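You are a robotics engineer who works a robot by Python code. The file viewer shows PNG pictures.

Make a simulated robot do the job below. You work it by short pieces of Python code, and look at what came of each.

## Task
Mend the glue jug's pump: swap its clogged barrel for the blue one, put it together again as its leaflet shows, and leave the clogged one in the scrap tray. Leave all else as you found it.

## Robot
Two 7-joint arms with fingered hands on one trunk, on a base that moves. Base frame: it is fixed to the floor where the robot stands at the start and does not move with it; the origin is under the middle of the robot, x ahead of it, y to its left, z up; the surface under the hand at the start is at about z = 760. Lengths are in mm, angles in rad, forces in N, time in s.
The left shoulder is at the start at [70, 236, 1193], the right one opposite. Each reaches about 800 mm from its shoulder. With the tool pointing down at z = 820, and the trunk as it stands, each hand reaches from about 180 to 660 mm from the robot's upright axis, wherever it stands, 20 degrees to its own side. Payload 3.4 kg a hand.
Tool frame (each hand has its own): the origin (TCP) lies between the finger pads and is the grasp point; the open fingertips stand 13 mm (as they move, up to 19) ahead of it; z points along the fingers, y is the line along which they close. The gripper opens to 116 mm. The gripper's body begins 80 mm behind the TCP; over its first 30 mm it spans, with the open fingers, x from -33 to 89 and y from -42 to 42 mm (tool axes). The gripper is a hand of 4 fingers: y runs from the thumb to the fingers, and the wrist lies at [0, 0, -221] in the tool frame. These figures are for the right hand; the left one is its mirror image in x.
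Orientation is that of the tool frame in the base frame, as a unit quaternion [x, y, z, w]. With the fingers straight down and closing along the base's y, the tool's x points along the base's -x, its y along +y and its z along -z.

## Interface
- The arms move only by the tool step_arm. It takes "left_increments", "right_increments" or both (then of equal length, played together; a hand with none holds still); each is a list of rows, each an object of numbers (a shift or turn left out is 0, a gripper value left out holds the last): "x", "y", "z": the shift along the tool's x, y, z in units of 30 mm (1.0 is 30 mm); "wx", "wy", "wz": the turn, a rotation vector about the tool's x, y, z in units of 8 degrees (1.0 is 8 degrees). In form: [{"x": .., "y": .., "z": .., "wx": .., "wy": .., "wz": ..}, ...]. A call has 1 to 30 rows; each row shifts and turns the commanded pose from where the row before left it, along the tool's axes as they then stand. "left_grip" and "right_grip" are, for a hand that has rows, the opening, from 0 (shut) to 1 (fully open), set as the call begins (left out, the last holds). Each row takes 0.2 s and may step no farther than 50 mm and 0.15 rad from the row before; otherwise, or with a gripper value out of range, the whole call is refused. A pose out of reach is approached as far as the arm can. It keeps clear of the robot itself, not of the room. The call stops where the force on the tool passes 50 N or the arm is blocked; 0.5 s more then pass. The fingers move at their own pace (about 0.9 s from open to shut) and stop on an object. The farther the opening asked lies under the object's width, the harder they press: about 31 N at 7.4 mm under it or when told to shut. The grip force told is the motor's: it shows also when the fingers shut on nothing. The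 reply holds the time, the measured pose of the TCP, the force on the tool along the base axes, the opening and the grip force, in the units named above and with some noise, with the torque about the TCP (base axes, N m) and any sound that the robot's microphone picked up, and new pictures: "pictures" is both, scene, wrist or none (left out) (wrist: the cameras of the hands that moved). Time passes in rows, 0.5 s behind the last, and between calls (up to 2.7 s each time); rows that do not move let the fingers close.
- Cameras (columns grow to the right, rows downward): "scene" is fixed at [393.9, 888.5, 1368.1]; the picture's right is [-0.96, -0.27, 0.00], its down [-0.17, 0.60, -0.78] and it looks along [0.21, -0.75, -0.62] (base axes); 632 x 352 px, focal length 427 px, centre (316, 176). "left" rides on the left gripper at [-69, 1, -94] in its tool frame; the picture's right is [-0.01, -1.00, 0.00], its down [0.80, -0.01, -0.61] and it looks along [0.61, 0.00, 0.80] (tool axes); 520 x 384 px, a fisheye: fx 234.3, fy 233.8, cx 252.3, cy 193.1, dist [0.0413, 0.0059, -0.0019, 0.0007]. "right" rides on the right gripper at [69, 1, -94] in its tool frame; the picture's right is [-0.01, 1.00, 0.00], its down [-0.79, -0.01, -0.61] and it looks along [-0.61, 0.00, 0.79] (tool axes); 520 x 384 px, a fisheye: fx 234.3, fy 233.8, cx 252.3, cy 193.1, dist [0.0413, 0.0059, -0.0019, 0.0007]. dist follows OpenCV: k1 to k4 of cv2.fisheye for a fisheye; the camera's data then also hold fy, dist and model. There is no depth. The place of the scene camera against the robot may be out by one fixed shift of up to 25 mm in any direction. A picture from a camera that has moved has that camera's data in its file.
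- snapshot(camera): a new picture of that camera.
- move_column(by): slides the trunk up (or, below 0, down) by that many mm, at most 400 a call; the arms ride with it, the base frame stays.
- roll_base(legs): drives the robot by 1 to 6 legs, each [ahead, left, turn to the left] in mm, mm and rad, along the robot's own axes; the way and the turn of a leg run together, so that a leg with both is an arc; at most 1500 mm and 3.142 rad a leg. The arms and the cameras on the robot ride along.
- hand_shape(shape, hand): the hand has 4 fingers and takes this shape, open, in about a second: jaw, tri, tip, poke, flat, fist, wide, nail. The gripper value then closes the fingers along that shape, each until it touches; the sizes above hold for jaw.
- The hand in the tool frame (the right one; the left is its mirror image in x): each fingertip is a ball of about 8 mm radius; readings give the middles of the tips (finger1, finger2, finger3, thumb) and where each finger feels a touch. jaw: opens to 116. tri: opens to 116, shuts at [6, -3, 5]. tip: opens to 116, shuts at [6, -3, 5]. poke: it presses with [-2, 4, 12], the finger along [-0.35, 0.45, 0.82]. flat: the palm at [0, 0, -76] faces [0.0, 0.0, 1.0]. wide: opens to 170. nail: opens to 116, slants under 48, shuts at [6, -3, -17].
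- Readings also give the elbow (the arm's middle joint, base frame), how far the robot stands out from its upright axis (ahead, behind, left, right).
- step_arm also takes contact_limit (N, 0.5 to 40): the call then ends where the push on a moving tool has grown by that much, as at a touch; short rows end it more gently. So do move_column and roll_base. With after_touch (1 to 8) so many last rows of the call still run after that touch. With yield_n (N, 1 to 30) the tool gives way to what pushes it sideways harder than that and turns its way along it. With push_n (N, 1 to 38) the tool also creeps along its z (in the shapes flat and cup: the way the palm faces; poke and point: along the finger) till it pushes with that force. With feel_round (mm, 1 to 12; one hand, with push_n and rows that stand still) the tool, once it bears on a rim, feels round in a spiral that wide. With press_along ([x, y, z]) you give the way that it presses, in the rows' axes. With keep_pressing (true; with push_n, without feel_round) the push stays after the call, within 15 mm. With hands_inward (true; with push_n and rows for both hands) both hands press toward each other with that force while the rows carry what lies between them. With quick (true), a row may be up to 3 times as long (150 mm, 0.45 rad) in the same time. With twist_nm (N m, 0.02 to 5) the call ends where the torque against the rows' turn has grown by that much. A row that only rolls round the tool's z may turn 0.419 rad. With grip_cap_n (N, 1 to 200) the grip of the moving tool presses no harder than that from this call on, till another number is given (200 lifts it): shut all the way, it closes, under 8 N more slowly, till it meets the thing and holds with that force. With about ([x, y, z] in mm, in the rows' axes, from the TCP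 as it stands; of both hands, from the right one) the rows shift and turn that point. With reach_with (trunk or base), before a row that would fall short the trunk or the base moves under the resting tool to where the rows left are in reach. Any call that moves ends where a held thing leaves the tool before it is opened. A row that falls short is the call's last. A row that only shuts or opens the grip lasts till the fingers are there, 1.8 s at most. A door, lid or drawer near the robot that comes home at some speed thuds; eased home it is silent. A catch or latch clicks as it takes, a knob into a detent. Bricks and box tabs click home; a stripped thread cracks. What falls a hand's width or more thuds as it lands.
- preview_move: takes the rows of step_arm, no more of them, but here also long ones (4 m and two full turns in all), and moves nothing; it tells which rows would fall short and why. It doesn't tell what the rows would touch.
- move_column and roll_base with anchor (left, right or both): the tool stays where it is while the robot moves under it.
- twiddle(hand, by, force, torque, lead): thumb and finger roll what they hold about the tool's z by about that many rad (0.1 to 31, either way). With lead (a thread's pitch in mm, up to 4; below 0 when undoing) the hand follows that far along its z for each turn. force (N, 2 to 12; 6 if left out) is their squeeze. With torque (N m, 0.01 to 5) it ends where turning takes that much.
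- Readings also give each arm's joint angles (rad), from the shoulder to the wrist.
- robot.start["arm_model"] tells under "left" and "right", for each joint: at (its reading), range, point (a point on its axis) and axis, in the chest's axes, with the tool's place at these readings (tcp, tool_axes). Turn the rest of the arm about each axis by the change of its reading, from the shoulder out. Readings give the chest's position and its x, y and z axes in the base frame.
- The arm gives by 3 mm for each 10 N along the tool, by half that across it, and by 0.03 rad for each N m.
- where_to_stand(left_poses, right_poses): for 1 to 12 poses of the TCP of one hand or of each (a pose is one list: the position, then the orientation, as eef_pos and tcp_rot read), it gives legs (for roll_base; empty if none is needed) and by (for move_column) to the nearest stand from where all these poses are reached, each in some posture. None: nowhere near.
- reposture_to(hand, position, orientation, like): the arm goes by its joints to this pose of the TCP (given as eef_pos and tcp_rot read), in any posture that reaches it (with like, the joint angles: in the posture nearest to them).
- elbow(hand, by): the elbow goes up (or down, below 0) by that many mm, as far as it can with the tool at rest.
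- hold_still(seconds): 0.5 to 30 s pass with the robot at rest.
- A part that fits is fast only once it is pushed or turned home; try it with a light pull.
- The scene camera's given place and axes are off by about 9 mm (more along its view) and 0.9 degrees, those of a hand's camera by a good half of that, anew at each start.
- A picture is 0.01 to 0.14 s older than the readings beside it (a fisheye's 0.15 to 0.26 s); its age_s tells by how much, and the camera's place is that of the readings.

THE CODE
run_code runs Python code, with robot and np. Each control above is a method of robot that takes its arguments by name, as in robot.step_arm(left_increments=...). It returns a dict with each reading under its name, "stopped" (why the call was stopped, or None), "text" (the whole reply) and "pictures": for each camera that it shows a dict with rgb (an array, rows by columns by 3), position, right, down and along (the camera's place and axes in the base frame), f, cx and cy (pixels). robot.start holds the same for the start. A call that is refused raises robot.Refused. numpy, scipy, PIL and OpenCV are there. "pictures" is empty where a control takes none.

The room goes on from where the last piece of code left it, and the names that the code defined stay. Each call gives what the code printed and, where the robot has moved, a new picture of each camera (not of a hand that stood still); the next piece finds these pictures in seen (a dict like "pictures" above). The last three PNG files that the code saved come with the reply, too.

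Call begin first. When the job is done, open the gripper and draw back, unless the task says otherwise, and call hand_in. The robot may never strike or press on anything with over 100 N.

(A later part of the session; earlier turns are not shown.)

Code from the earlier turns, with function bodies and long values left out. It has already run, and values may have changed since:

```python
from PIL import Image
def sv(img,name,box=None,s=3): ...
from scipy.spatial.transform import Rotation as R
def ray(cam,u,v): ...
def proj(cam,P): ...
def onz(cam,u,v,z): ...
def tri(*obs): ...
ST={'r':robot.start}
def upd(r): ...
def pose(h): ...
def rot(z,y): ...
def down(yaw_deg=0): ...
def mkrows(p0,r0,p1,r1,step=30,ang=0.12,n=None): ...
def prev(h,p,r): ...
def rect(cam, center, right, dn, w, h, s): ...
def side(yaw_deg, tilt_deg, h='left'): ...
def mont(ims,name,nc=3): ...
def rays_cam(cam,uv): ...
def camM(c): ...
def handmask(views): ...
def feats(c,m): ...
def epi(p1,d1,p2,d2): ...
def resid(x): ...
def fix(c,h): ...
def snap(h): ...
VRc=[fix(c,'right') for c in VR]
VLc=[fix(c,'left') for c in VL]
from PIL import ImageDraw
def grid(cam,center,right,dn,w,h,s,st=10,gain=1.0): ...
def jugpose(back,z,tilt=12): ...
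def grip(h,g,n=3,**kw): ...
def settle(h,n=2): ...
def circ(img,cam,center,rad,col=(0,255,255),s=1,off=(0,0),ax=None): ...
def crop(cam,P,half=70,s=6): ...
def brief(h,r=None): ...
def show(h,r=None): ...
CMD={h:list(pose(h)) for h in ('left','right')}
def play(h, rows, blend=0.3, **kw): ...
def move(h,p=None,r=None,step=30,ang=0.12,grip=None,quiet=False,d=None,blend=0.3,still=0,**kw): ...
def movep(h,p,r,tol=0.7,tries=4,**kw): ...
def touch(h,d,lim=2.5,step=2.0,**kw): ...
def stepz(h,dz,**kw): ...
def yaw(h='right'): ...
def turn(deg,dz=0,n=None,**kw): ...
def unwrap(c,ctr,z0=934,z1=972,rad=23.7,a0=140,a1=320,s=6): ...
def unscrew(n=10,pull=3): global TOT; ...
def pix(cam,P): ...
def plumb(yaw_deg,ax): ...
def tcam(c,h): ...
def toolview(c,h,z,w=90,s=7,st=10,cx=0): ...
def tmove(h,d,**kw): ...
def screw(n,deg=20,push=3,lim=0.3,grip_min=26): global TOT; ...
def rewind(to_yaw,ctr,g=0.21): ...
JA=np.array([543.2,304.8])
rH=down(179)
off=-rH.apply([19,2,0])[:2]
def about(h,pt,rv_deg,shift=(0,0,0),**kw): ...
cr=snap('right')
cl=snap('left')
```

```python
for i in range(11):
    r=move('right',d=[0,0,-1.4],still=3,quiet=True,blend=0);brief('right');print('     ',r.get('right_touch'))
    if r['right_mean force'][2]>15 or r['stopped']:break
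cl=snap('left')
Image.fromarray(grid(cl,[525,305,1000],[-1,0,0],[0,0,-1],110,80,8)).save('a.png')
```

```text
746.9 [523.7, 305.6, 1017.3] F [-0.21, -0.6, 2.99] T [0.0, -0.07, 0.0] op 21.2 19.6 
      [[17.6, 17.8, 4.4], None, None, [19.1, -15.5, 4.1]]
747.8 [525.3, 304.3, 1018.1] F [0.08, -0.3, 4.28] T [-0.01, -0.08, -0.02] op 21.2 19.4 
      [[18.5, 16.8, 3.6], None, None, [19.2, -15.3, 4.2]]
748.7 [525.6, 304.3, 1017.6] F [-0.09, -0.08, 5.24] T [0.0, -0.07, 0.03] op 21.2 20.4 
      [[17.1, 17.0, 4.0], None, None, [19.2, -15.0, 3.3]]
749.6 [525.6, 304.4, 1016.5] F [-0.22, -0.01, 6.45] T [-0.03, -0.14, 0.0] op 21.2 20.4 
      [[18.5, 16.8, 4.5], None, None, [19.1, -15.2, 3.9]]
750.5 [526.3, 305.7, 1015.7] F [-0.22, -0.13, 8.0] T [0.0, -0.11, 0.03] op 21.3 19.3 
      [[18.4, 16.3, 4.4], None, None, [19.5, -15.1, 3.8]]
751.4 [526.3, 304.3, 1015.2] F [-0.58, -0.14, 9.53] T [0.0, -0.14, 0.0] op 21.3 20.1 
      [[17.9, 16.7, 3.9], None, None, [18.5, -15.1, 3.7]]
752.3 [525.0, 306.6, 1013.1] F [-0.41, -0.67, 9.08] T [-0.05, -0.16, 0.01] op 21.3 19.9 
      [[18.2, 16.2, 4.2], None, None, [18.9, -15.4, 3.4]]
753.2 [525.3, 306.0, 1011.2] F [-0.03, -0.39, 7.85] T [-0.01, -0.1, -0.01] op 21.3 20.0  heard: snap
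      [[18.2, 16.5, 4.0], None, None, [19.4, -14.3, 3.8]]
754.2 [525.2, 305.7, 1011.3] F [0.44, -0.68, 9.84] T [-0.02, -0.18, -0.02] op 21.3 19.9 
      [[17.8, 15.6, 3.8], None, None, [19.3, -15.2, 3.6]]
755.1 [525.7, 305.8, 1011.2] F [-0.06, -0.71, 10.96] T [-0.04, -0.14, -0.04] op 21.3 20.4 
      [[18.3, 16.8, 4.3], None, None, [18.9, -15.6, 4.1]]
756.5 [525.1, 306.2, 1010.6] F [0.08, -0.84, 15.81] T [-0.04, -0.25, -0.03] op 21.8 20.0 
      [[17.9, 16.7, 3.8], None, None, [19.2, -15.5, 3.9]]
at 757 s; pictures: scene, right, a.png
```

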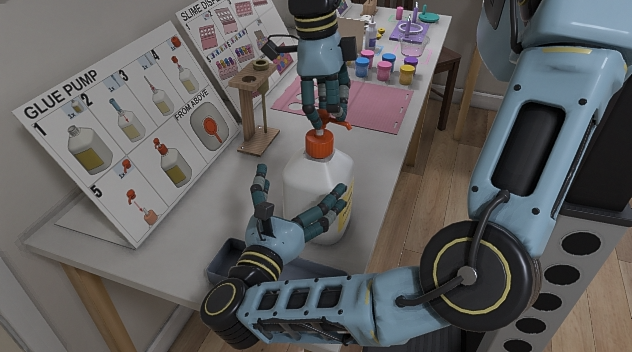

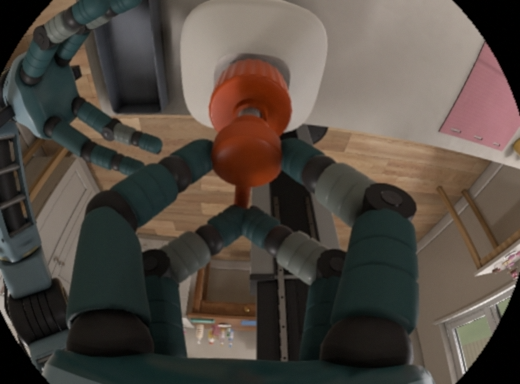

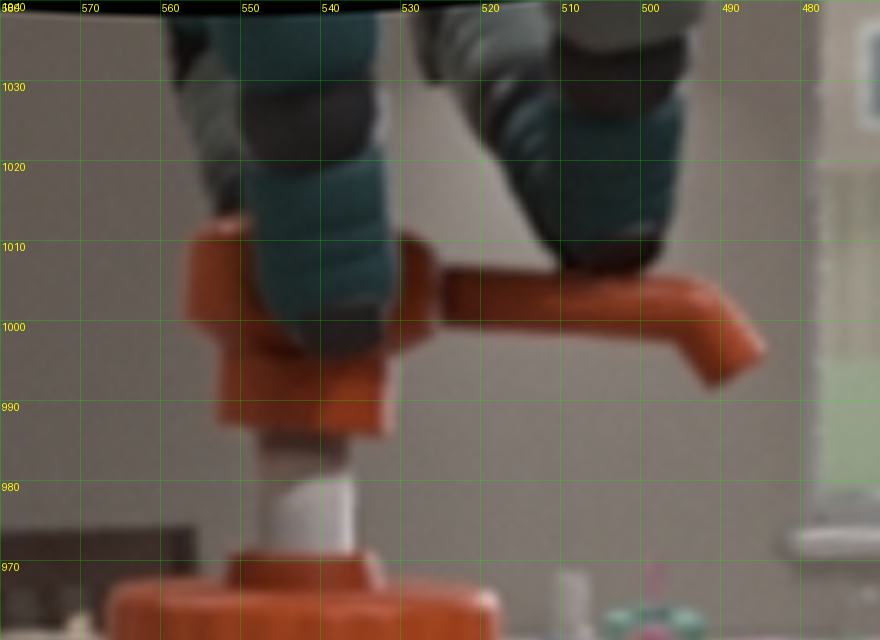

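```python
move('right',d=[0,0,6],step=1.5,still=3,blend=0)
cl=snap('left');a=grid(cl,[525,305,1000],[-1,0,0],[0,0,-1],110,80,7)
move('right',d=[0,0,16],step=2,still=3,blend=0,contact_limit=4)
cl=snap('left');b=grid(cl,[525,305,1000],[-1,0,0],[0,0,-1],110,80,7)
touch('right',[0,0,-20],3,1.0)
grip('right',0.3,n=3);grip('right',0.45,n=3)
CMD['right']=list(pose('right'))
move('right',d=[0,0,50],step=8,quiet=True)
move('right',[*JA,1080],down(150),still=3)
cl=snap('left');cr=snap('right')
mont([a,b,grid(cl,[525,305,1000],[-1,0,0],[0,0,-1],110,80,7),grid(VLc[-1],[525,309,1000],[-1,0,0],[0,0,-1],110,80,7)],'a.png',2)
Image.fromarray(grid(cr,[543,305,1006],[0,-1,0],[-1,0,0],160,160,5)).save('b.png')
```

```text
right t 758.6 pos [524.3, 305.3, 1010.9] z [-0.189  0.003 -0.982] y [ 0.01  -1.    -0.005] F [1.1, -0.4, 2.3] T [0.04, -0.05, -0.01] open 21.7 ff 19.9 stop None
    right_touch: [[18.2, 15.3, 4.0], -, -, [18.8, -15.3, 4.0]]
right t 761.1 pos [525.2, 305.3, 1025.4] z [-0.193  0.003 -0.981] y [ 0.008 -1.    -0.005] F [-0.7, -0.1, -0.2] T [-0.01, 0.03, -0.01] open 21.8 ff 20.0 stop None
    right_touch: [[17.5, 16.1, 4.0], -, -, [20.1, -15.1, 4.3]]
right t 765.1 pos [526.3, 306.0, 1012.0] z [-0.191  0.001 -0.982] y [ 0.008 -1.    -0.003] F [-0.3, 0.0, -0.1] T [-0.03, 0.0, -0.02] open 21.8 ff 20.1 stop stopped in row 17 (right hand): the force on the tool changed by as much as was asked; the commanded pose now lies on the row's line, as far along as the tool got
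    right_touch: [[18.2, 16.6, 4.0], -, -, [19.2, -15.4, 3.9]]
right t 766.7 pos [526.0, 306.0, 1012.1] z [-0.191  0.003 -0.982] y [ 0.008 -1.    -0.005] F [0.5, 0.3, -0.2] T [0.02, 0.04, 0.01] open 35.5 ff 0.0 stop None
    tips [[19.3, 25.4, 4.0], [-18.5, 25.4, 4.2], [-19.4, -24.1, 5.3], [19.2, -26.5, 4.9]]
right t 767.9 pos [526.0, 306.0, 1012.1] z [-0.191  0.003 -0.982] y [ 0.008 -1.    -0.005] F [-0.3, 1.2, -0.1] T [-0.02, -0.01, 0.0] open 51.4 ff 0.1 stop None
    tips [[19.1, 33.0, 3.9], [-19.0, 34.1, 4.7], [-18.4, -34.3, 4.8], [19.4, -34.1, 5.1]]
right t 771.5 pos [542.4, 304.5, 1077.5] z [ 0.005 -0.005 -1.   ] y [-0.499 -0.867  0.002] F [-0.4, -0.4, 0.1] T [-0.01, -0.04, -0.02] open 51.4 ff 0.0 stop None
at 772 s; pictures: scene, right, a.png, b.png
```

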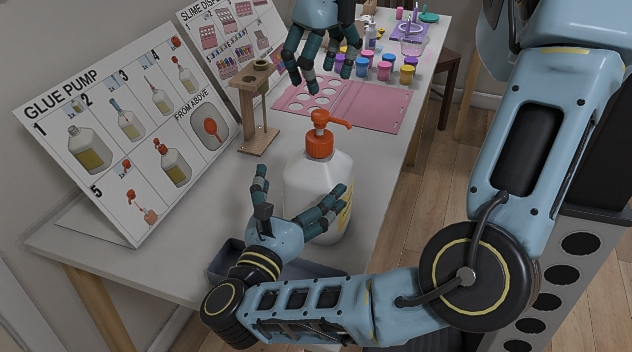

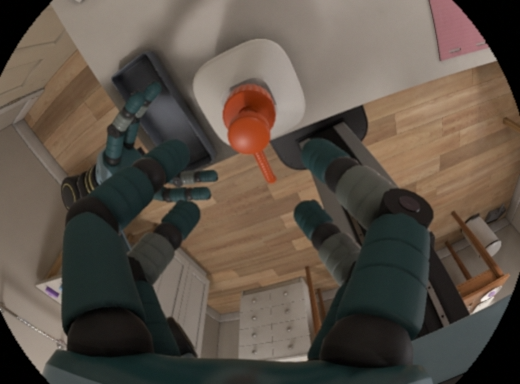

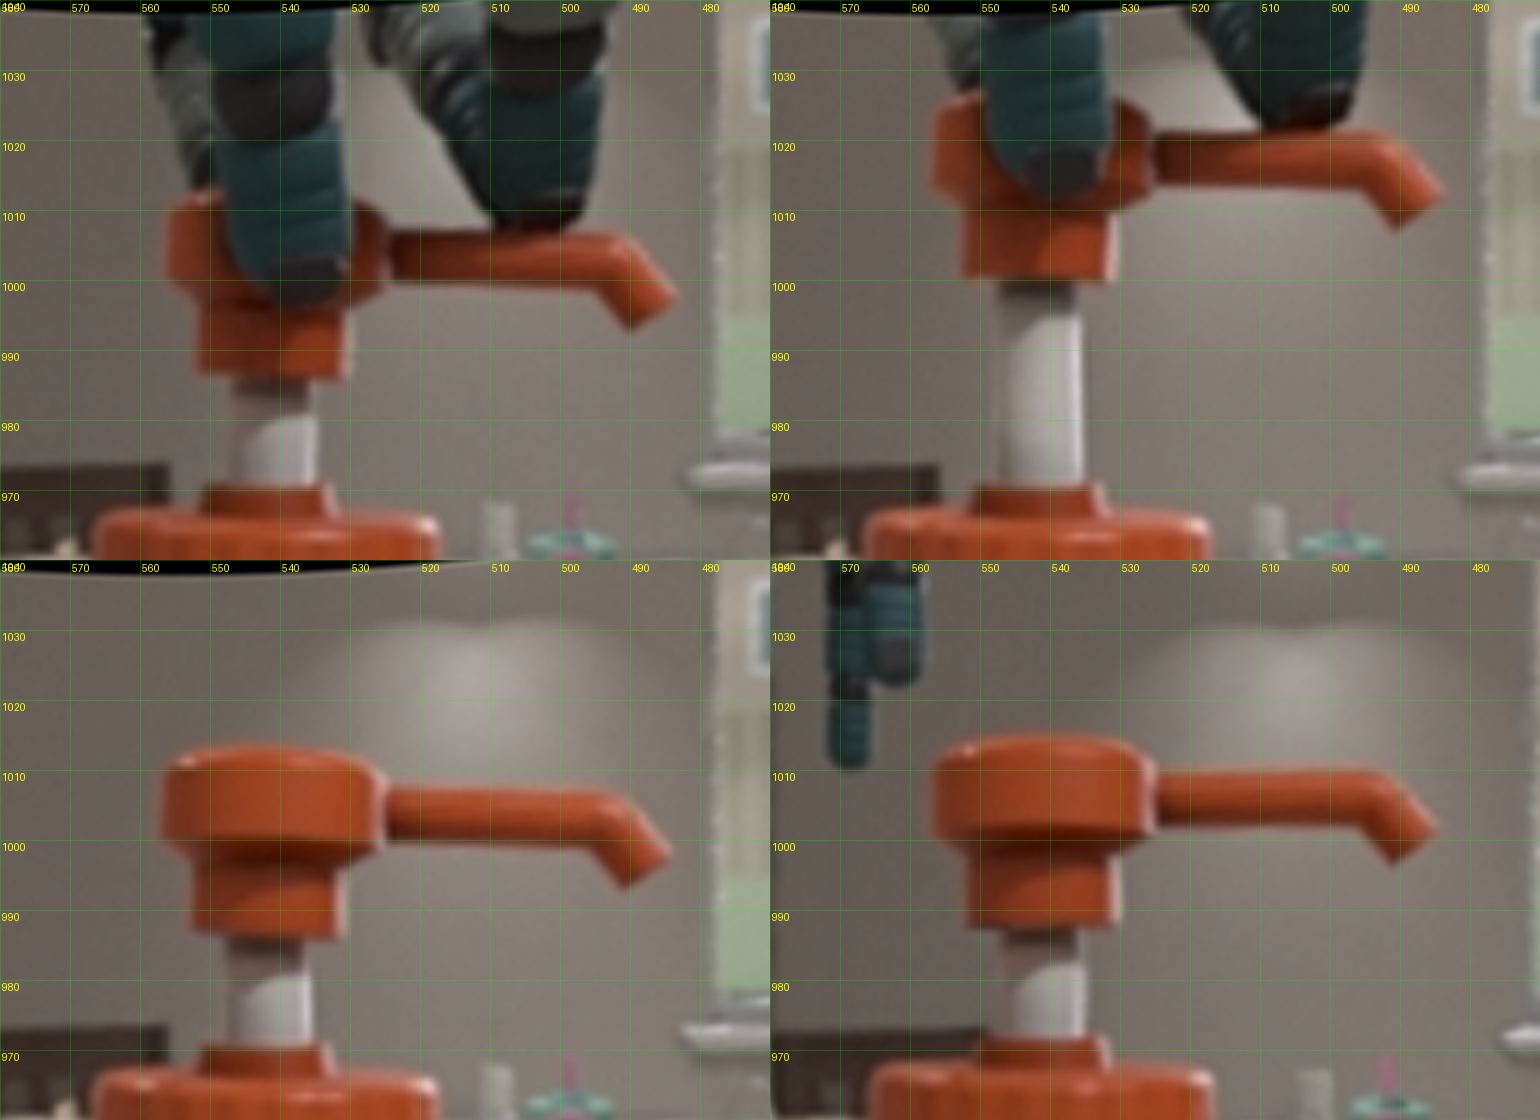

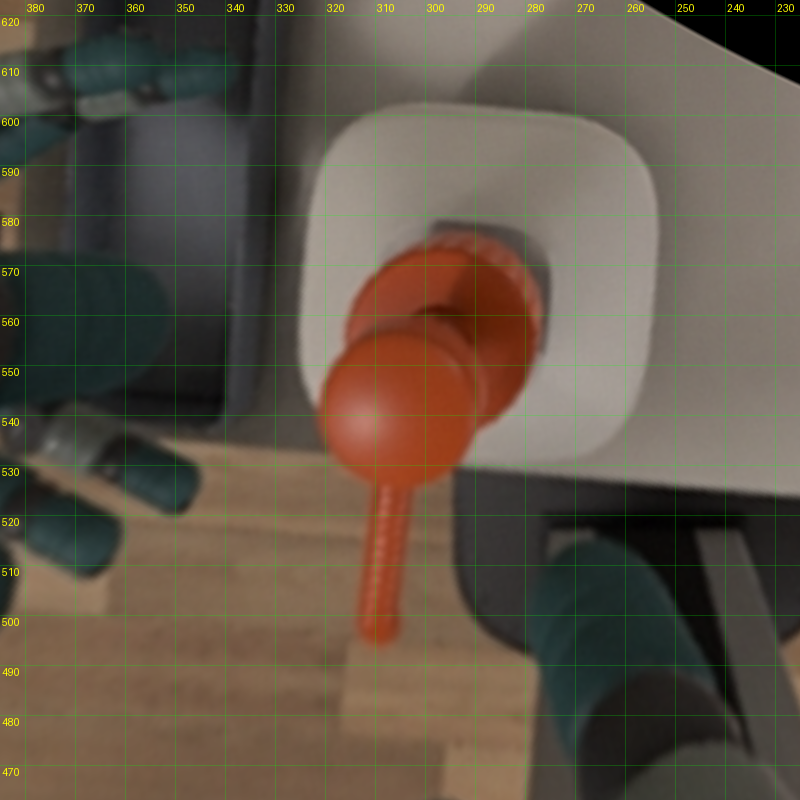

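```python
move('left',[570,520,980],side(-90,15),quiet=True)
move('left',[580,470,930],side(-90,50),still=3)
cl=snap('left');TR1=cl
a=grid(cl,[582,455,785],[0,-1,0],[-1,0,0],140,280,3.5);b=grid(VRc[6],[582,455,785],[0,-1,0],[-1,0,0],140,280,3.5)
c_=grid(VLc[4],[582,455,785],[0,-1,0],[-1,0,0],140,280,3.5)
mont([a,b,c_],'b.png',3)
CB=np.array([747.3,50.3])
move('right',[*CB,1060],down(86),grip=0.33,quiet=True)
move('right',[*CB,990],down(86),step=12,still=3)
cr=snap('right');Image.fromarray(toolview(cr,'right',990-960,s=8)).save('a.png')
```

```text
left t 775.0 pos [581.4, 469.2, 930.0] z [-0.003 -0.644 -0.765] y [ 1.    -0.006  0.001] F [1.1, -0.3, -1.0] T [0.01, 0.06, -0.03] open 116.0 ff 0.1 stop None
right t 779.7 pos [747.0, 50.0, 990.4] z [ 0.004 -0.007 -1.   ] y [-0.997  0.072 -0.004] F [0.2, -1.3, -0.1] T [0.03, -0.02, -0.01] open 37.9 ff 0.1 stop None
at 780 s; pictures: scene, right, left, b.png, a.png
```

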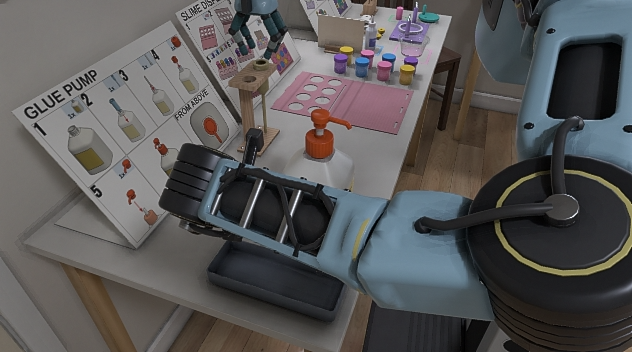

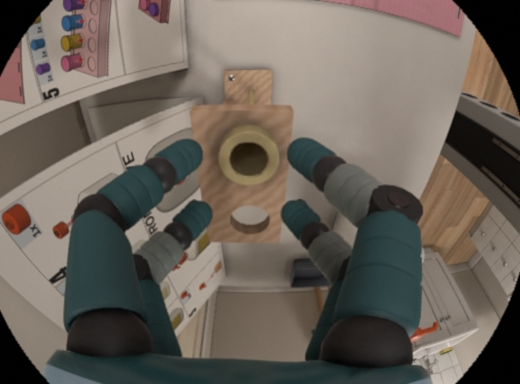

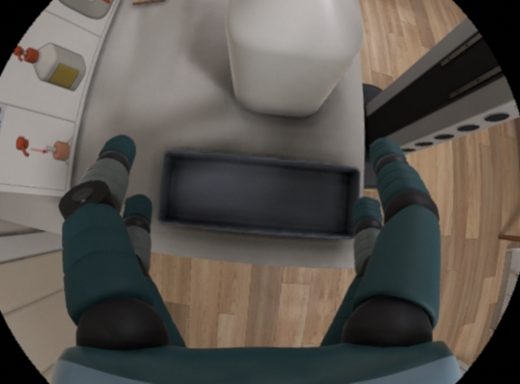

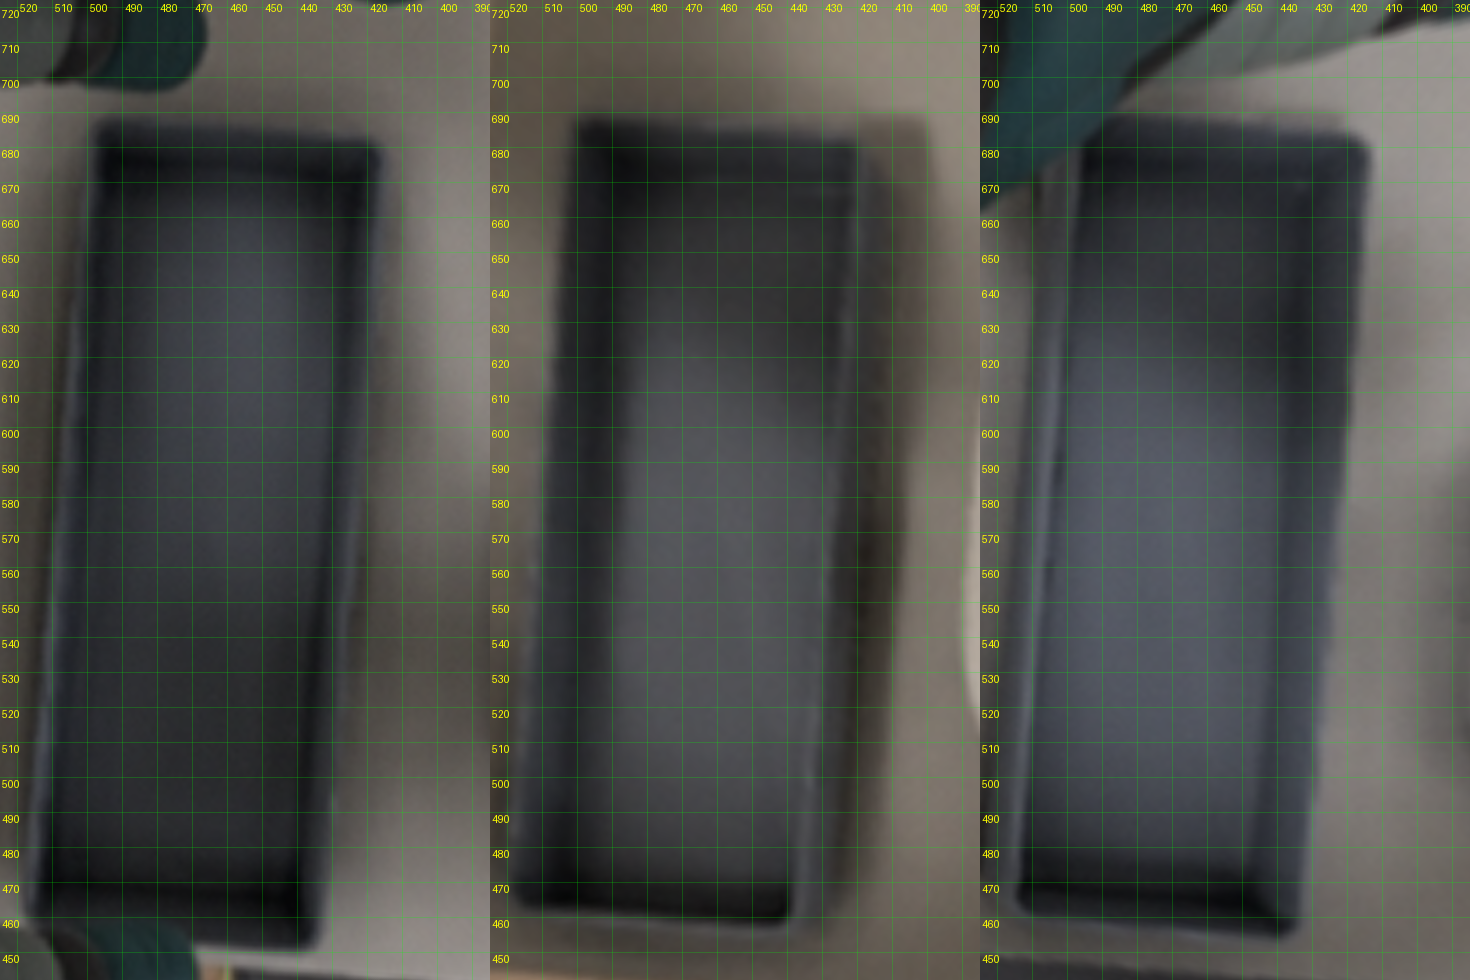

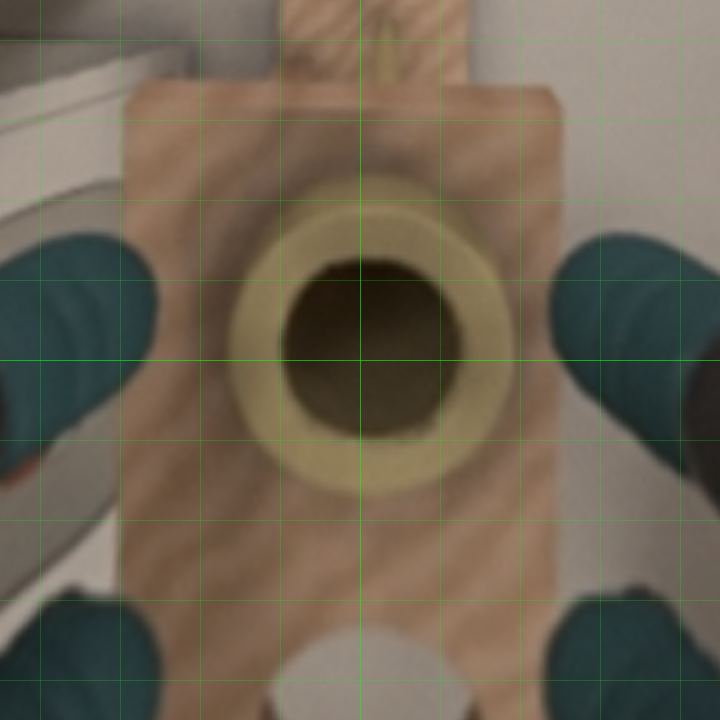

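```python
tmove('right',[1.0,1.0,0],quiet=True)
p=CMD['right'][0].copy();CB=p[:2].copy()
move('right',[*CB,961],down(86),contact_limit=3,step=4,blend=0,still=2)
grip('right',0.2,n=3,grip_cap_n=200);grip('right',0.155,n=3);r=grip('right',0.122,n=3)
for i in range(2): stepz('right',-5)
print(ST['r'].get('right_touch'))
if sum(t is not None for t in ST['r']['right_touch'])==4:
    move('right',[*CB,1165],down(86),step=8,contact_limit=4,still=2)
    prev('right',[665,265,1140],down(86))
    prev('left',[665,265,1100],side(-72,0))
```

```text
right t 782.2 pos [746.5, 48.5, 961.9] z [-0.004  0.002 -1.   ] y [-0.997  0.072  0.004] F [-0.1, -0.3, -0.5] T [-0.05, -0.02, 0.0] open 37.9 ff 0.0 stop None
right t 784.1 pos [747.4, 48.9, 961.4] z [-0.001  0.001 -1.   ] y [-0.997  0.072  0.001] F [1.0, -0.7, 0.3] T [-0.01, -0.05, 0.02] open 22.7 ff 0.0 stop None
    right_touch: [-, -, -, [16.7, -22.0, 13.7]]
    tips [[19.1, 19.4, 4.9], [-19.0, 19.9, 5.1], [-18.8, -20.0, 5.4], [18.7, -20.0, 4.7]]
right t 785.5 pos [747.3, 48.9, 961.1] z [-0.004  0.002 -1.   ] y [-0.997  0.072  0.004] F [-0.6, 0.2, 0.0] T [-0.03, 0.03, 0.02] open 18.8 ff 4.3 stop None
    right_touch: [[14.0, 10.3, 3.8], [-14.5, 11.1, 4.8], [-13.9, -11.3, 3.9], [14.7, -10.6, 5.0]]
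    tips [[18.5, 14.2, 3.6], [-19.0, 15.1, 3.1], [-19.1, -15.2, 4.1], [18.7, -16.2, 4.4]]
right t 786.8 pos [747.1, 49.0, 961.1] z [-0.004  0.002 -1.   ] y [-0.997  0.072  0.004] F [-0.9, 0.5, -0.4] T [0.04, 0.01, -0.04] open 18.7 ff 20.0 stop None
    right_touch: [[14.9, 9.8, 3.5], [-15.4, 9.5, 3.4], [-14.7, -9.4, 2.5], [15.6, -9.6, 3.1]]
    tips [[19.0, 12.6, 2.8], [-19.0, 12.7, 2.8], [-18.5, -13.4, 2.8], [19.1, -14.1, 2.6]]
787.7 [745.9, 48.8, 965.1] F [-0.24, 1.11, -0.37] T [0.04, 0.04, -0.02] op 18.7 19.4 
788.5 [745.2, 48.2, 970.7] F [-0.28, 0.01, -0.36] T [0.03, 0.02, 0.0] op 18.6 19.8 
[[15.2, 10.4, 3.0], [-14.9, 10.0, 3.4], [-14.5, -10.4, 2.7], [16.0, -10.6, 2.1]]
right t 797.3 pos [746.5, 48.4, 1166.3] z [-0.001  0.001 -1.   ] y [-0.997  0.072  0.001] F [-0.1, 0.7, -1.2] T [0.01, 0.01, -0.01] open 18.6 ff 19.6 stop None
    right_touch: [[15.3, 10.5, 2.7], [-15.2, 10.4, 3.5], [-14.9, -9.8, 2.0], [15.3, -10.2, 2.7]]
every row is in reach
right fingertips at the last pose, as now bent (base frame): [[650.0, 247.0, 1137.0], [652.0, 285.0, 1137.0], [679.0, 283.0, 1137.0], [677.0, 245.0, 1137.0]]
every row is in reach
left fingertips at the last pose, as now bent (base frame): [[728.0, 281.0, 1120.0], [728.0, 282.0, 1082.0], [602.0, 240.0, 1081.0], [603.0, 240.0, 1118.0]]
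at 797 s; pictures: scene, right
```

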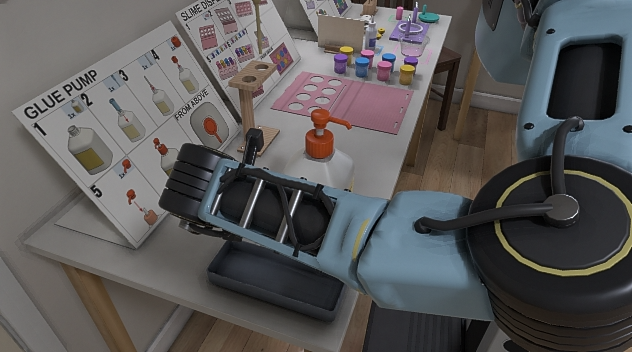

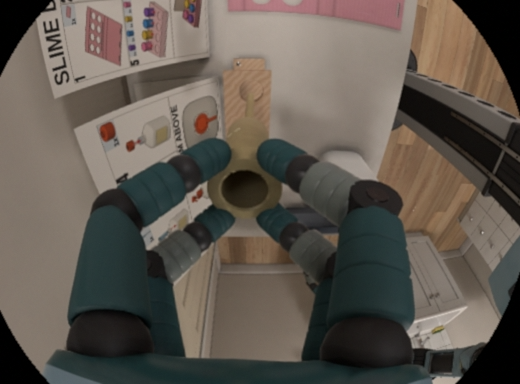

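```python
HO=np.array([665,265.]);rL=side(-72,0);zL=rL.apply([0,0,1])
move('left',[590,500,1020],side(-85,25),quiet=True)
move('left',np.array([*HO,1098])-zL*130,rL,grip=0.55)
move('right',[*HO,1165],down(108),step=12,quiet=True)
move('right',[*HO,1140],down(108),step=8,still=2)
move('left',np.array([*HO,1098])-zL*50,rL,step=10,still=3)
print(ST['r']['left_joint angles'])
cl=snap('left');cr=snap('right')
def sideview(c,z):
    t=tcam(c,'left');w=140;s=5
    im=Image.fromarray(rect(t,[15,0,z],[0,-1,0],[1,0,0],w,w,s));d=ImageDraw.Draw(im,'RGBA')
    for k in np.arange(-60,61,10):
        u=(k+w/2)*s;d.line([(u,0),(u,w*s)],fill=(0,255,0,160 if k==0 else 50))
    for k in np.arange(-50,81,10):
        v=(k-15+w/2)*s;d.line([(0,v),(w*s,v)],fill=(0,255,0,160 if k==0 else 50));d.text((2,v),str(k))
    return np.array(im)
Image.fromarray(sideview(cl,50)).save('a.png')
```

```text
left t 802.2 pos [624.5, 388.2, 1100.7] z [ 0.311 -0.95  -0.001] y [0.95  0.311 0.003] F [0.0, -0.5, 0.0] T [0.0, -0.03, 0.0] open 63.6 ff 0.0 stop None
right t 808.7 pos [664.6, 263.6, 1140.4] z [-0.     0.003 -1.   ] y [-0.951 -0.309 -0.   ] F [-0.8, 1.0, 0.1] T [0.02, 0.01, 0.0] open 18.5 ff 19.0 stop None
    right_touch: [[15.0, 10.1, 2.8], [-15.3, 10.0, 3.0], [-14.9, -10.0, 2.6], [14.9, -11.1, 3.4]]
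left t 811.6 pos [648.7, 313.4, 1098.0] z [ 0.308 -0.951  0.001] y [0.951 0.308 0.004] F [0.0, -1.2, -0.7] T [0.01, -0.01, 0.01] open 63.5 ff 0.1 stop None
[0.007, 0.852, -0.239, 1.984, 2.293, -0.801, 0.145]
at 812 s; pictures: scene, right, left, a.png
```

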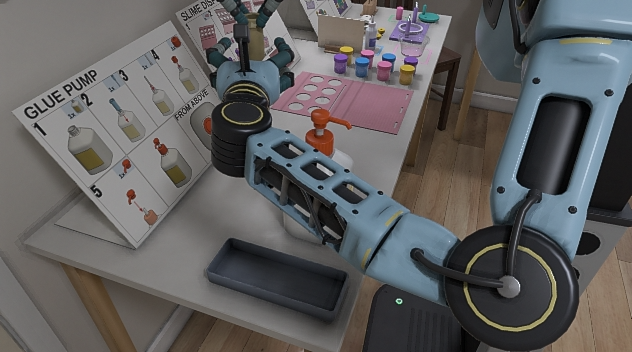

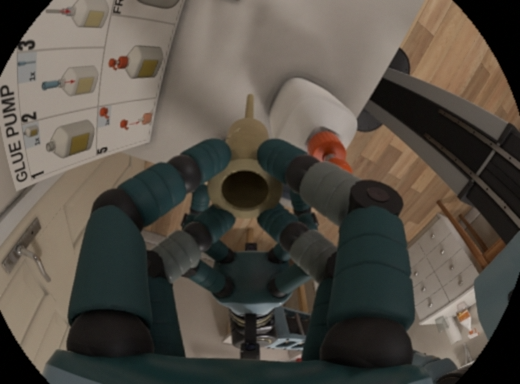

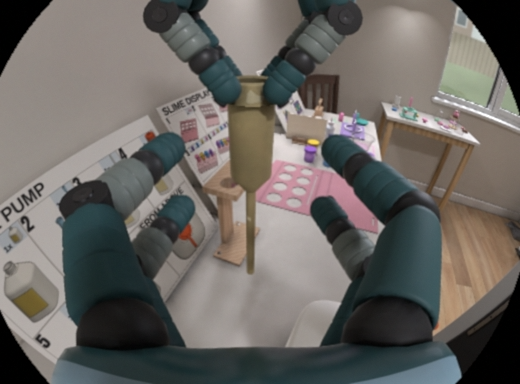

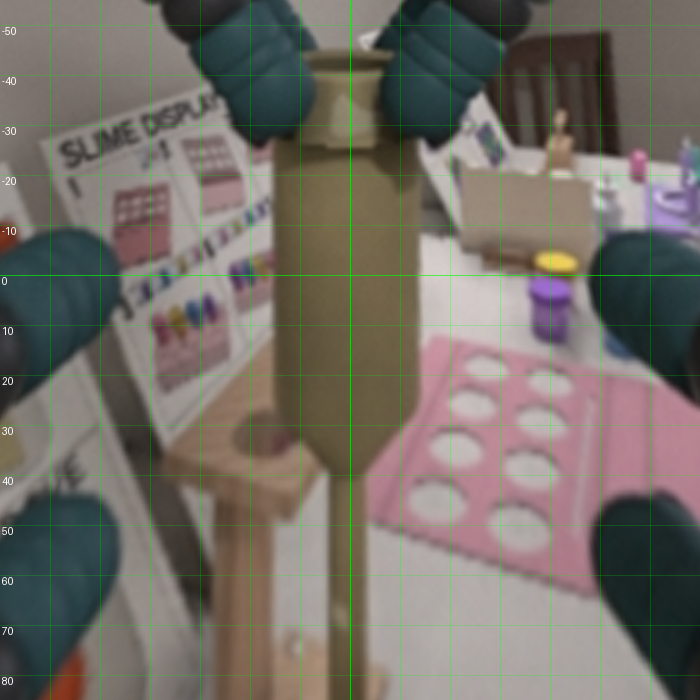

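```python
tp=tri((cl,250.5,273),(cr,250,97.5));print(tp)
tmove('left',[0,0.6,47.5],step=5,contact_limit=3,still=2)
cl=snap('left');a=sideview(cl,3)
grip('left',0.3,n=3);grip('left',0.245,n=3);r=grip('left',0.21,n=3)
print(r['right_mean force'],r['left_mean force'],r.get('right_touch'))
cl=snap('left');mont([a,sideview(cl,3)],'a.png',2)
```

```text
(array([662.7, 267.8, 947.2]), [0.8, 0.8])
left t 814.6 pos [663.9, 267.4, 1097.8] z [ 0.31  -0.951  0.   ] y [0.951 0.31  0.002] F [0.5, -0.3, -0.1] T [0.01, -0.02, 0.0] open 63.5 ff 0.0 stop None
left t 816.3 pos [663.9, 267.5, 1097.8] z [ 0.309 -0.951 -0.   ] y [0.951 0.309 0.005] F [0.5, -0.5, 0.2] T [0.0, -0.01, 0.02] open 34.8 ff 0.1 stop None
    tips [[-18.5, 25.6, 5.1], [19.3, 25.4, 4.8], [18.7, -25.9, 5.2], [-18.6, -25.4, 4.5]]
left t 817.7 pos [663.9, 267.4, 1097.8] z [ 0.31  -0.951  0.   ] y [0.951 0.31  0.002] F [0.2, -0.4, -1.0] T [0.02, -0.01, -0.01] open 29.4 ff 3.8 stop None
    left_touch: [[-18.6, 15.4, 2.3], [18.7, 15.2, 1.5], [19.1, -14.1, 2.5], [-18.5, -15.1, 2.7]]
    tips [[-19.4, 22.0, 4.2], [19.5, 22.6, 3.8], [19.3, -21.3, 4.3], [-17.9, -22.2, 3.5]]
left t 819.0 pos [665.1, 266.3, 1097.8] z [ 0.309 -0.951 -0.001] y [0.951 0.309 0.001] F [2.0, -2.7, 0.4] T [0.05, 0.0, 0.02] open 28.0 ff 16.1 stop None
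    left_touch: [[-19.0, 15.3, 2.2], [19.3, 13.7, 2.5], [19.0, -15.4, 1.6], [-17.3, -13.7, 2.6]]
    tips [[-19.1, 19.8, 3.6], [18.7, 18.6, 3.6], [19.5, -18.9, 3.1], [-18.2, -18.7, 3.8]]
[-0.08, 1.86, -0.36] [0.36, -1.96, -0.1] [[15.2, 10.1, 3.4], [-14.6, 9.8, 3.1], [-14.8, -10.1, 2.8], [15.6, -11.0, 3.0]]
at 819 s; pictures: scene, left, a.png
```

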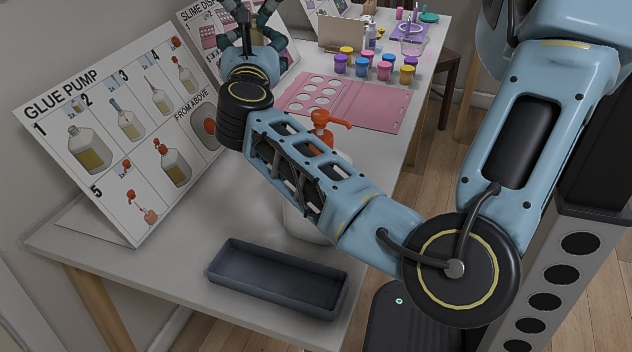

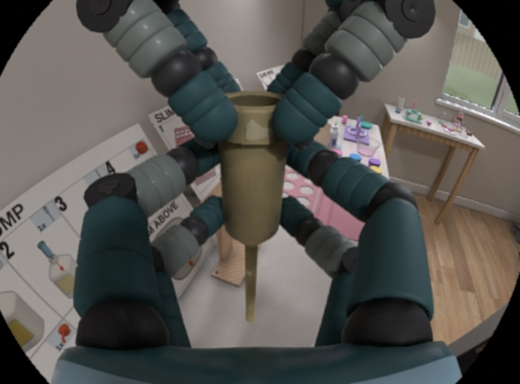

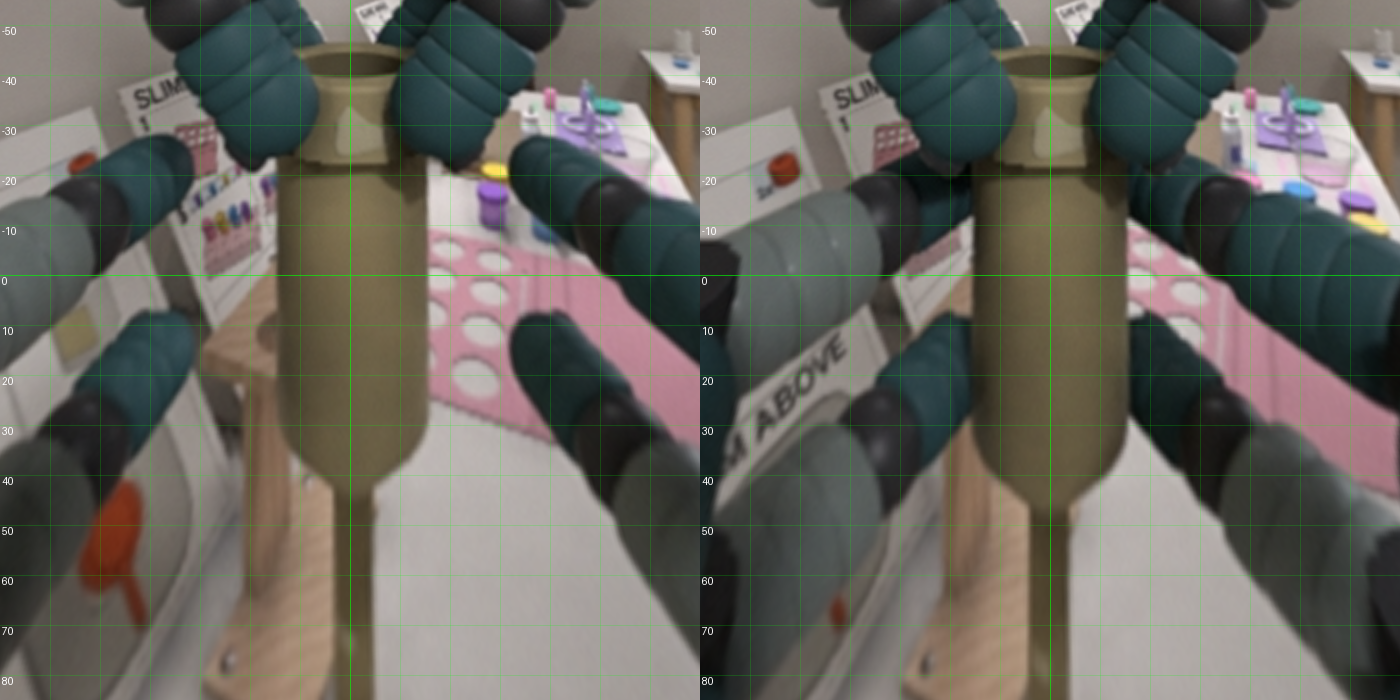

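```python
grip('left',0.33,n=3)
CMD['left']=list(pose('left'))
cl=snap('left');cr=snap('right');sv(cl['rgb'],'b.png',(170,60,330,340),3);sv(cr['rgb'],'c.png',(170,60,330,340),3)
tmove('left',[0,0,-4.5],step=5,still=2)
grip('left',0.245,n=3);r=grip('left',0.215,n=3)
print(r['right_mean force'],r['left_mean force'],r.get('right_touch'))
cl=snap('left');Image.fromarray(sideview(cl,4)).save('a.png')
```

```text
left t 820.8 pos [665.5, 266.9, 1096.6] z [ 0.307 -0.952 -0.001] y [0.952 0.307 0.003] F [0.8, -0.4, -0.1] T [-0.01, 0.02, 0.02] open 38.1 ff 0.0 stop None
    tips [[-19.1, 27.6, 4.0], [18.9, 26.8, 5.2], [19.2, -26.3, 6.1], [-18.1, -26.8, 4.0]]
left t 822.1 pos [662.8, 271.2, 1097.2] z [ 0.309 -0.951 -0.001] y [0.951 0.309 0.001] F [0.2, 0.1, 0.2] T [0.02, 0.0, 0.01] open 38.1 ff 0.1 stop None
left t 823.5 pos [662.8, 271.5, 1097.2] z [ 0.312 -0.95   0.   ] y [0.95  0.312 0.002] F [0.9, 0.1, -0.4] T [0.01, 0.04, 0.0] open 29.0 ff 1.5 stop None
    left_touch: [[-19.3, 14.7, 6.5], [19.1, 13.8, 5.8], [18.9, -14.8, 6.1], -]
    tips [[-19.3, 21.4, 4.2], [18.6, 21.3, 3.8], [19.1, -20.8, 5.3], [-18.0, -22.0, 4.4]]
left t 825.0 pos [662.9, 271.4, 1097.2] z [ 0.309 -0.951 -0.001] y [0.951 0.309 0.001] F [0.3, 0.4, 0.1] T [0.01, 0.08, 0.01] open 28.7 ff 15.8 stop None
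    left_touch: [[-18.4, 14.0, 5.3], [18.6, 14.5, 5.0], [19.9, -14.5, 4.8], [-18.0, -14.1, 3.9]]
    tips [[-18.4, 18.6, 3.3], [18.8, 19.8, 2.6], [19.6, -18.8, 4.5], [-18.1, -19.5, 3.1]]
[-0.2, -0.75, -0.08] [0.18, 0.66, 0.21] [[14.9, 9.7, 2.7], [-15.5, 9.9, 3.2], [-15.2, -11.8, 2.8], [14.9, -11.3, 3.1]]
at 825 s; pictures: scene, left, b.png, c.png, a.png
```

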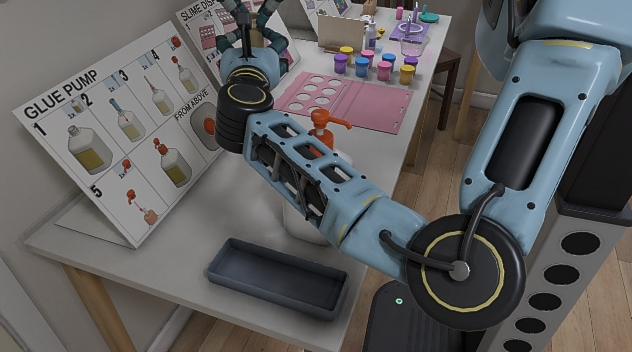

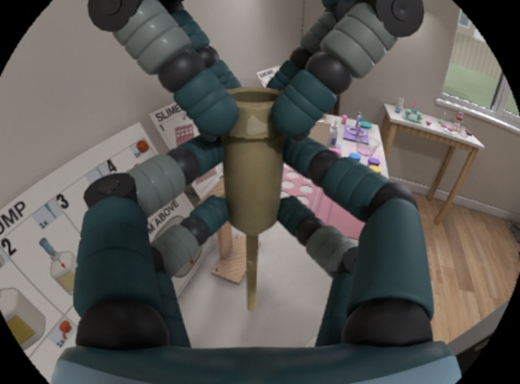

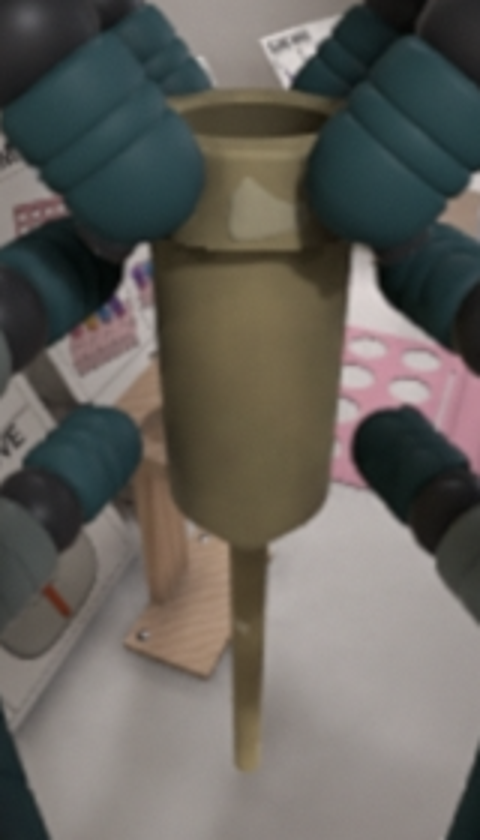

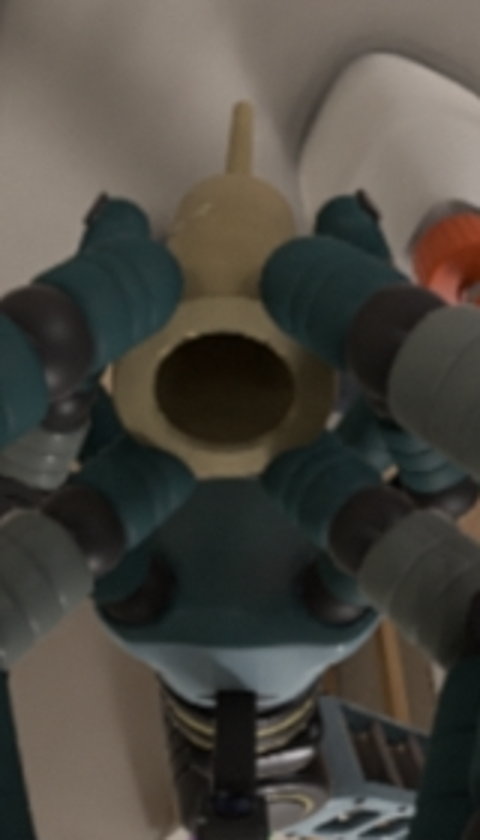

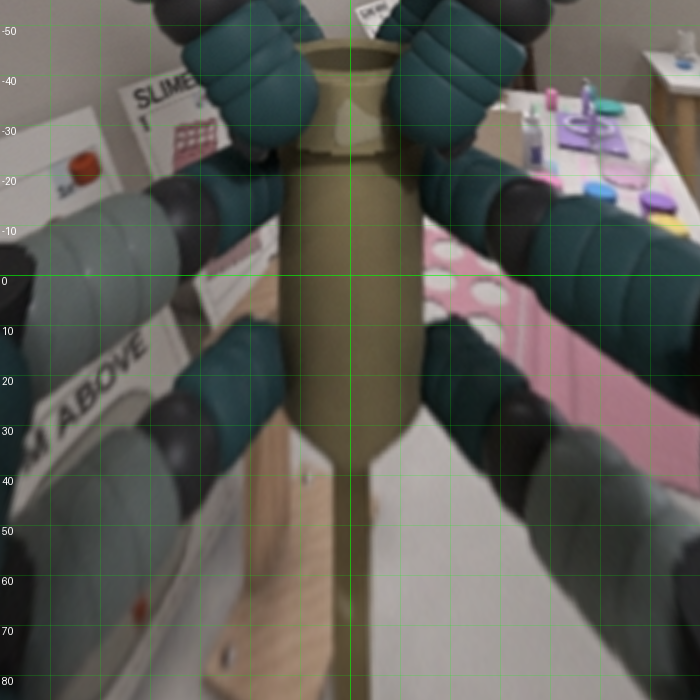

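```python
grip('left',0.3,n=2)
CMD['left']=list(pose('left'))
tmove('left',[0,0,1.6],step=5,still=2)
grip('left',0.245,n=3);r=grip('left',0.218,n=3)
print(r['right_mean force'],r['left_mean force'])
tz=[t[2] for t in r['left_touch'] if t is not None];print(tz)
if len(tz)==4 and 2.3<np.mean(tz)<5.2:
    grip('right',0.2,n=2);grip('right',0.3,n=2)
    CMD['right']=list(pose('right'))
    move('right',d=[0,0,45],step=10)
    show('left')
cl=snap('left');Image.fromarray(sideview(cl,4)).save('a.png')
```

```text
left t 826.4 pos [662.8, 271.2, 1097.2] z [ 0.31  -0.951  0.   ] y [0.951 0.31  0.002] F [-0.2, 0.3, 0.6] T [-0.02, -0.02, -0.04] open 33.2 ff 0.1 stop None
    tips [[-19.9, 23.3, 4.2], [18.9, 22.0, 3.9], [18.7, -21.8, 2.8], [-17.2, -22.7, 3.5]]
left t 827.7 pos [663.0, 270.5, 1098.0] z [ 0.309 -0.951 -0.   ] y [0.951 0.309 0.005] F [-0.8, 0.1, 0.1] T [0.0, -0.02, 0.01] open 33.2 ff 0.0 stop None
    left_touch: [-, -, -, [-18.5, -15.0, 4.8]]
left t 829.1 pos [663.0, 270.7, 1098.0] z [ 0.31  -0.951  0.   ] y [0.951 0.31  0.002] F [-0.6, 0.5, 0.2] T [0.0, 0.02, -0.02] open 29.4 ff 4.7 stop None
    left_touch: [[-19.2, 14.4, 5.1], [19.0, 13.8, 5.7], [19.1, -14.5, 5.8], [-17.7, -15.6, 5.3]]
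    tips [[-18.7, 19.5, 3.6], [19.1, 20.1, 3.4], [18.5, -21.3, 4.3], [-18.4, -20.5, 4.6]]
left t 830.4 pos [662.9, 270.7, 1098.0] z [ 0.308 -0.951  0.   ] y [0.951 0.308 0.   ] F [0.7, 0.3, 0.9] T [0.0, -0.01, 0.0] open 28.6 ff 13.8 stop None
    left_touch: [[-19.5, 14.3, 5.0], [19.0, 13.9, 5.2], [19.3, -14.6, 5.0], [-18.1, -14.7, 4.5]]
    tips [[-18.7, 20.5, 3.3], [18.8, 19.1, 2.8], [18.7, -19.4, 3.7], [-18.4, -20.5, 2.9]]
[0.18, -1.2, -0.1] [-0.2, 1.1, -0.1]
[5.0, 5.2, 5.0, 4.5]
right t 831.8 pos [664.9, 263.3, 1140.3] z [ 0.001  0.002 -1.   ] y [-0.951 -0.309 -0.002] F [0.5, -0.9, 1.0] T [0.0, -0.02, 0.0] open 23.4 ff 0.0 stop None
    right_touch: [[14.5, 11.2, 3.2], [-13.8, 11.2, 2.7], [-13.7, -11.9, 3.0], [14.4, -12.9, 3.7]]
    tips [[18.3, 16.0, 3.1], [-18.8, 15.6, 3.1], [-18.3, -17.7, 2.4], [19.1, -17.3, 3.0]]
right t 832.8 pos [664.8, 263.5, 1140.3] z [ 0.001  0.002 -1.   ] y [-0.951 -0.309 -0.002] F [1.1, -0.7, -0.7] T [-0.01, 0.0, 0.02] open 36.0 ff 0.0 stop None
    tips [[19.3, 26.0, 5.5], [-19.0, 26.6, 5.5], [-19.7, -24.8, 5.0], [19.3, -25.5, 4.1]]
right t 834.3 pos [662.6, 265.2, 1185.4] z [ 0.001  0.002 -1.   ] y [-0.951 -0.309 -0.002] F [0.0, -0.5, -0.3] T [0.02, -0.03, -0.03] open 35.9 ff 0.1 stop None
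left t 834.3 pos [663.0, 270.4, 1097.9] z [ 0.308 -0.951  0.001] y [0.951 0.308 0.004] F [1.0, 0.6, 0.2] T [0.0, -0.03, -0.03] open 28.6 ff 14.0 stop None
    left_touch: [[-18.5, 15.8, 4.8], [19.4, 15.1, 4.5], [18.5, -15.2, 4.6], [-18.0, -14.0, 5.3]]
at 834 s; pictures: scene, right, left, a.png
```

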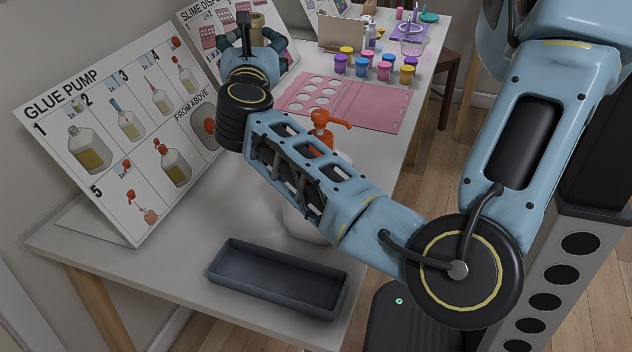

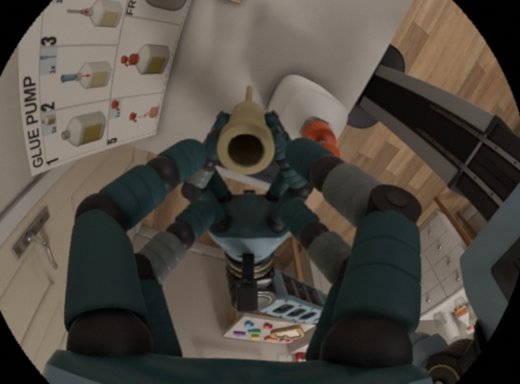

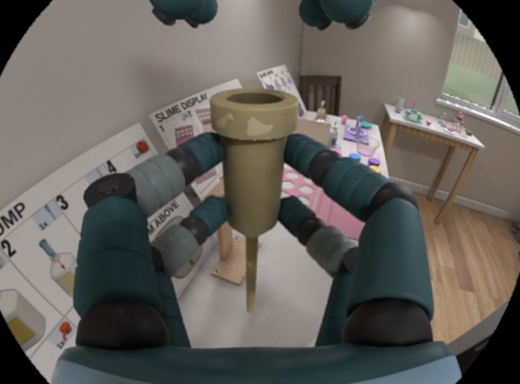

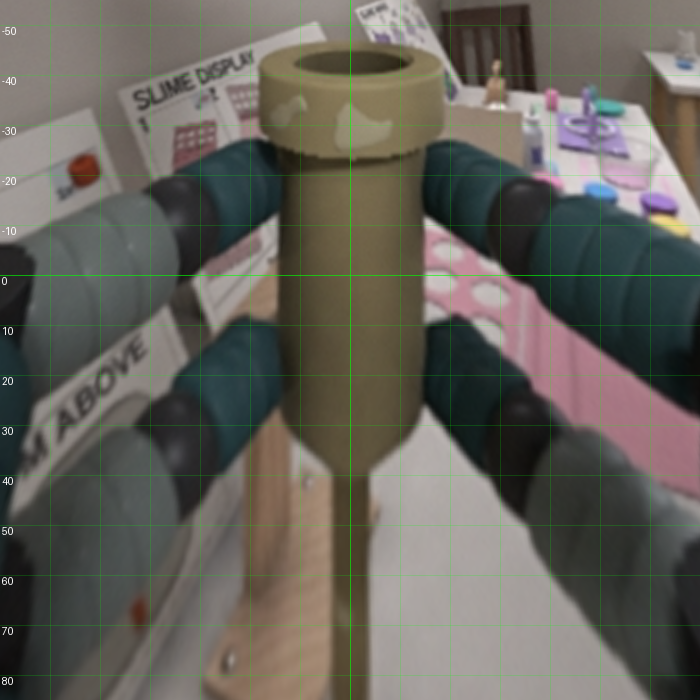

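```python
rT=down(-4.5);TP=np.array([623.3,462.3])
move('left',[660,450,1040],side(-72,10),step=22,quiet=True)
prev('left',[*TP+[10,10],930],rT)
move('left',[*TP+[10,10],930],rT,step=15,ang=0.1,quiet=True)
move('left',[*TP,820],rT,step=15,still=2)
print(ST['r']['left_joint angles'])
cl=snap('left');cs=snap('scene')
mont([grid(cl,[582,465,785],[0,-1,0],[-1,0,0],140,280,3.5),grid(cl,[582,465,815],[0,-1,0],[-1,0,0],140,280,3.5)],'a.png',2)
```

```text
every row is in reach
left fingertips at the last pose, as now bent (base frame): [[653.0, 490.0, 926.0], [615.0, 494.0, 926.0], [612.0, 455.0, 926.0], [649.0, 453.0, 927.0]]
left t 843.8 pos [623.1, 463.0, 821.1] z [ 0.     0.002 -1.   ] y [0.08  0.997 0.002] F [-0.5, -0.6, 0.2] T [0.02, -0.04, -0.02] open 28.0 ff 12.3 stop None
    left_touch: [[-19.0, 13.6, 4.7], [19.3, 14.5, 5.2], [19.2, -14.2, 5.0], [-17.5, -14.3, 4.8]]
[0.412, 0.813, -0.796, 1.721, 0.853, -1.471, 2.129]
at 844 s; pictures: scene, left, a.png
```

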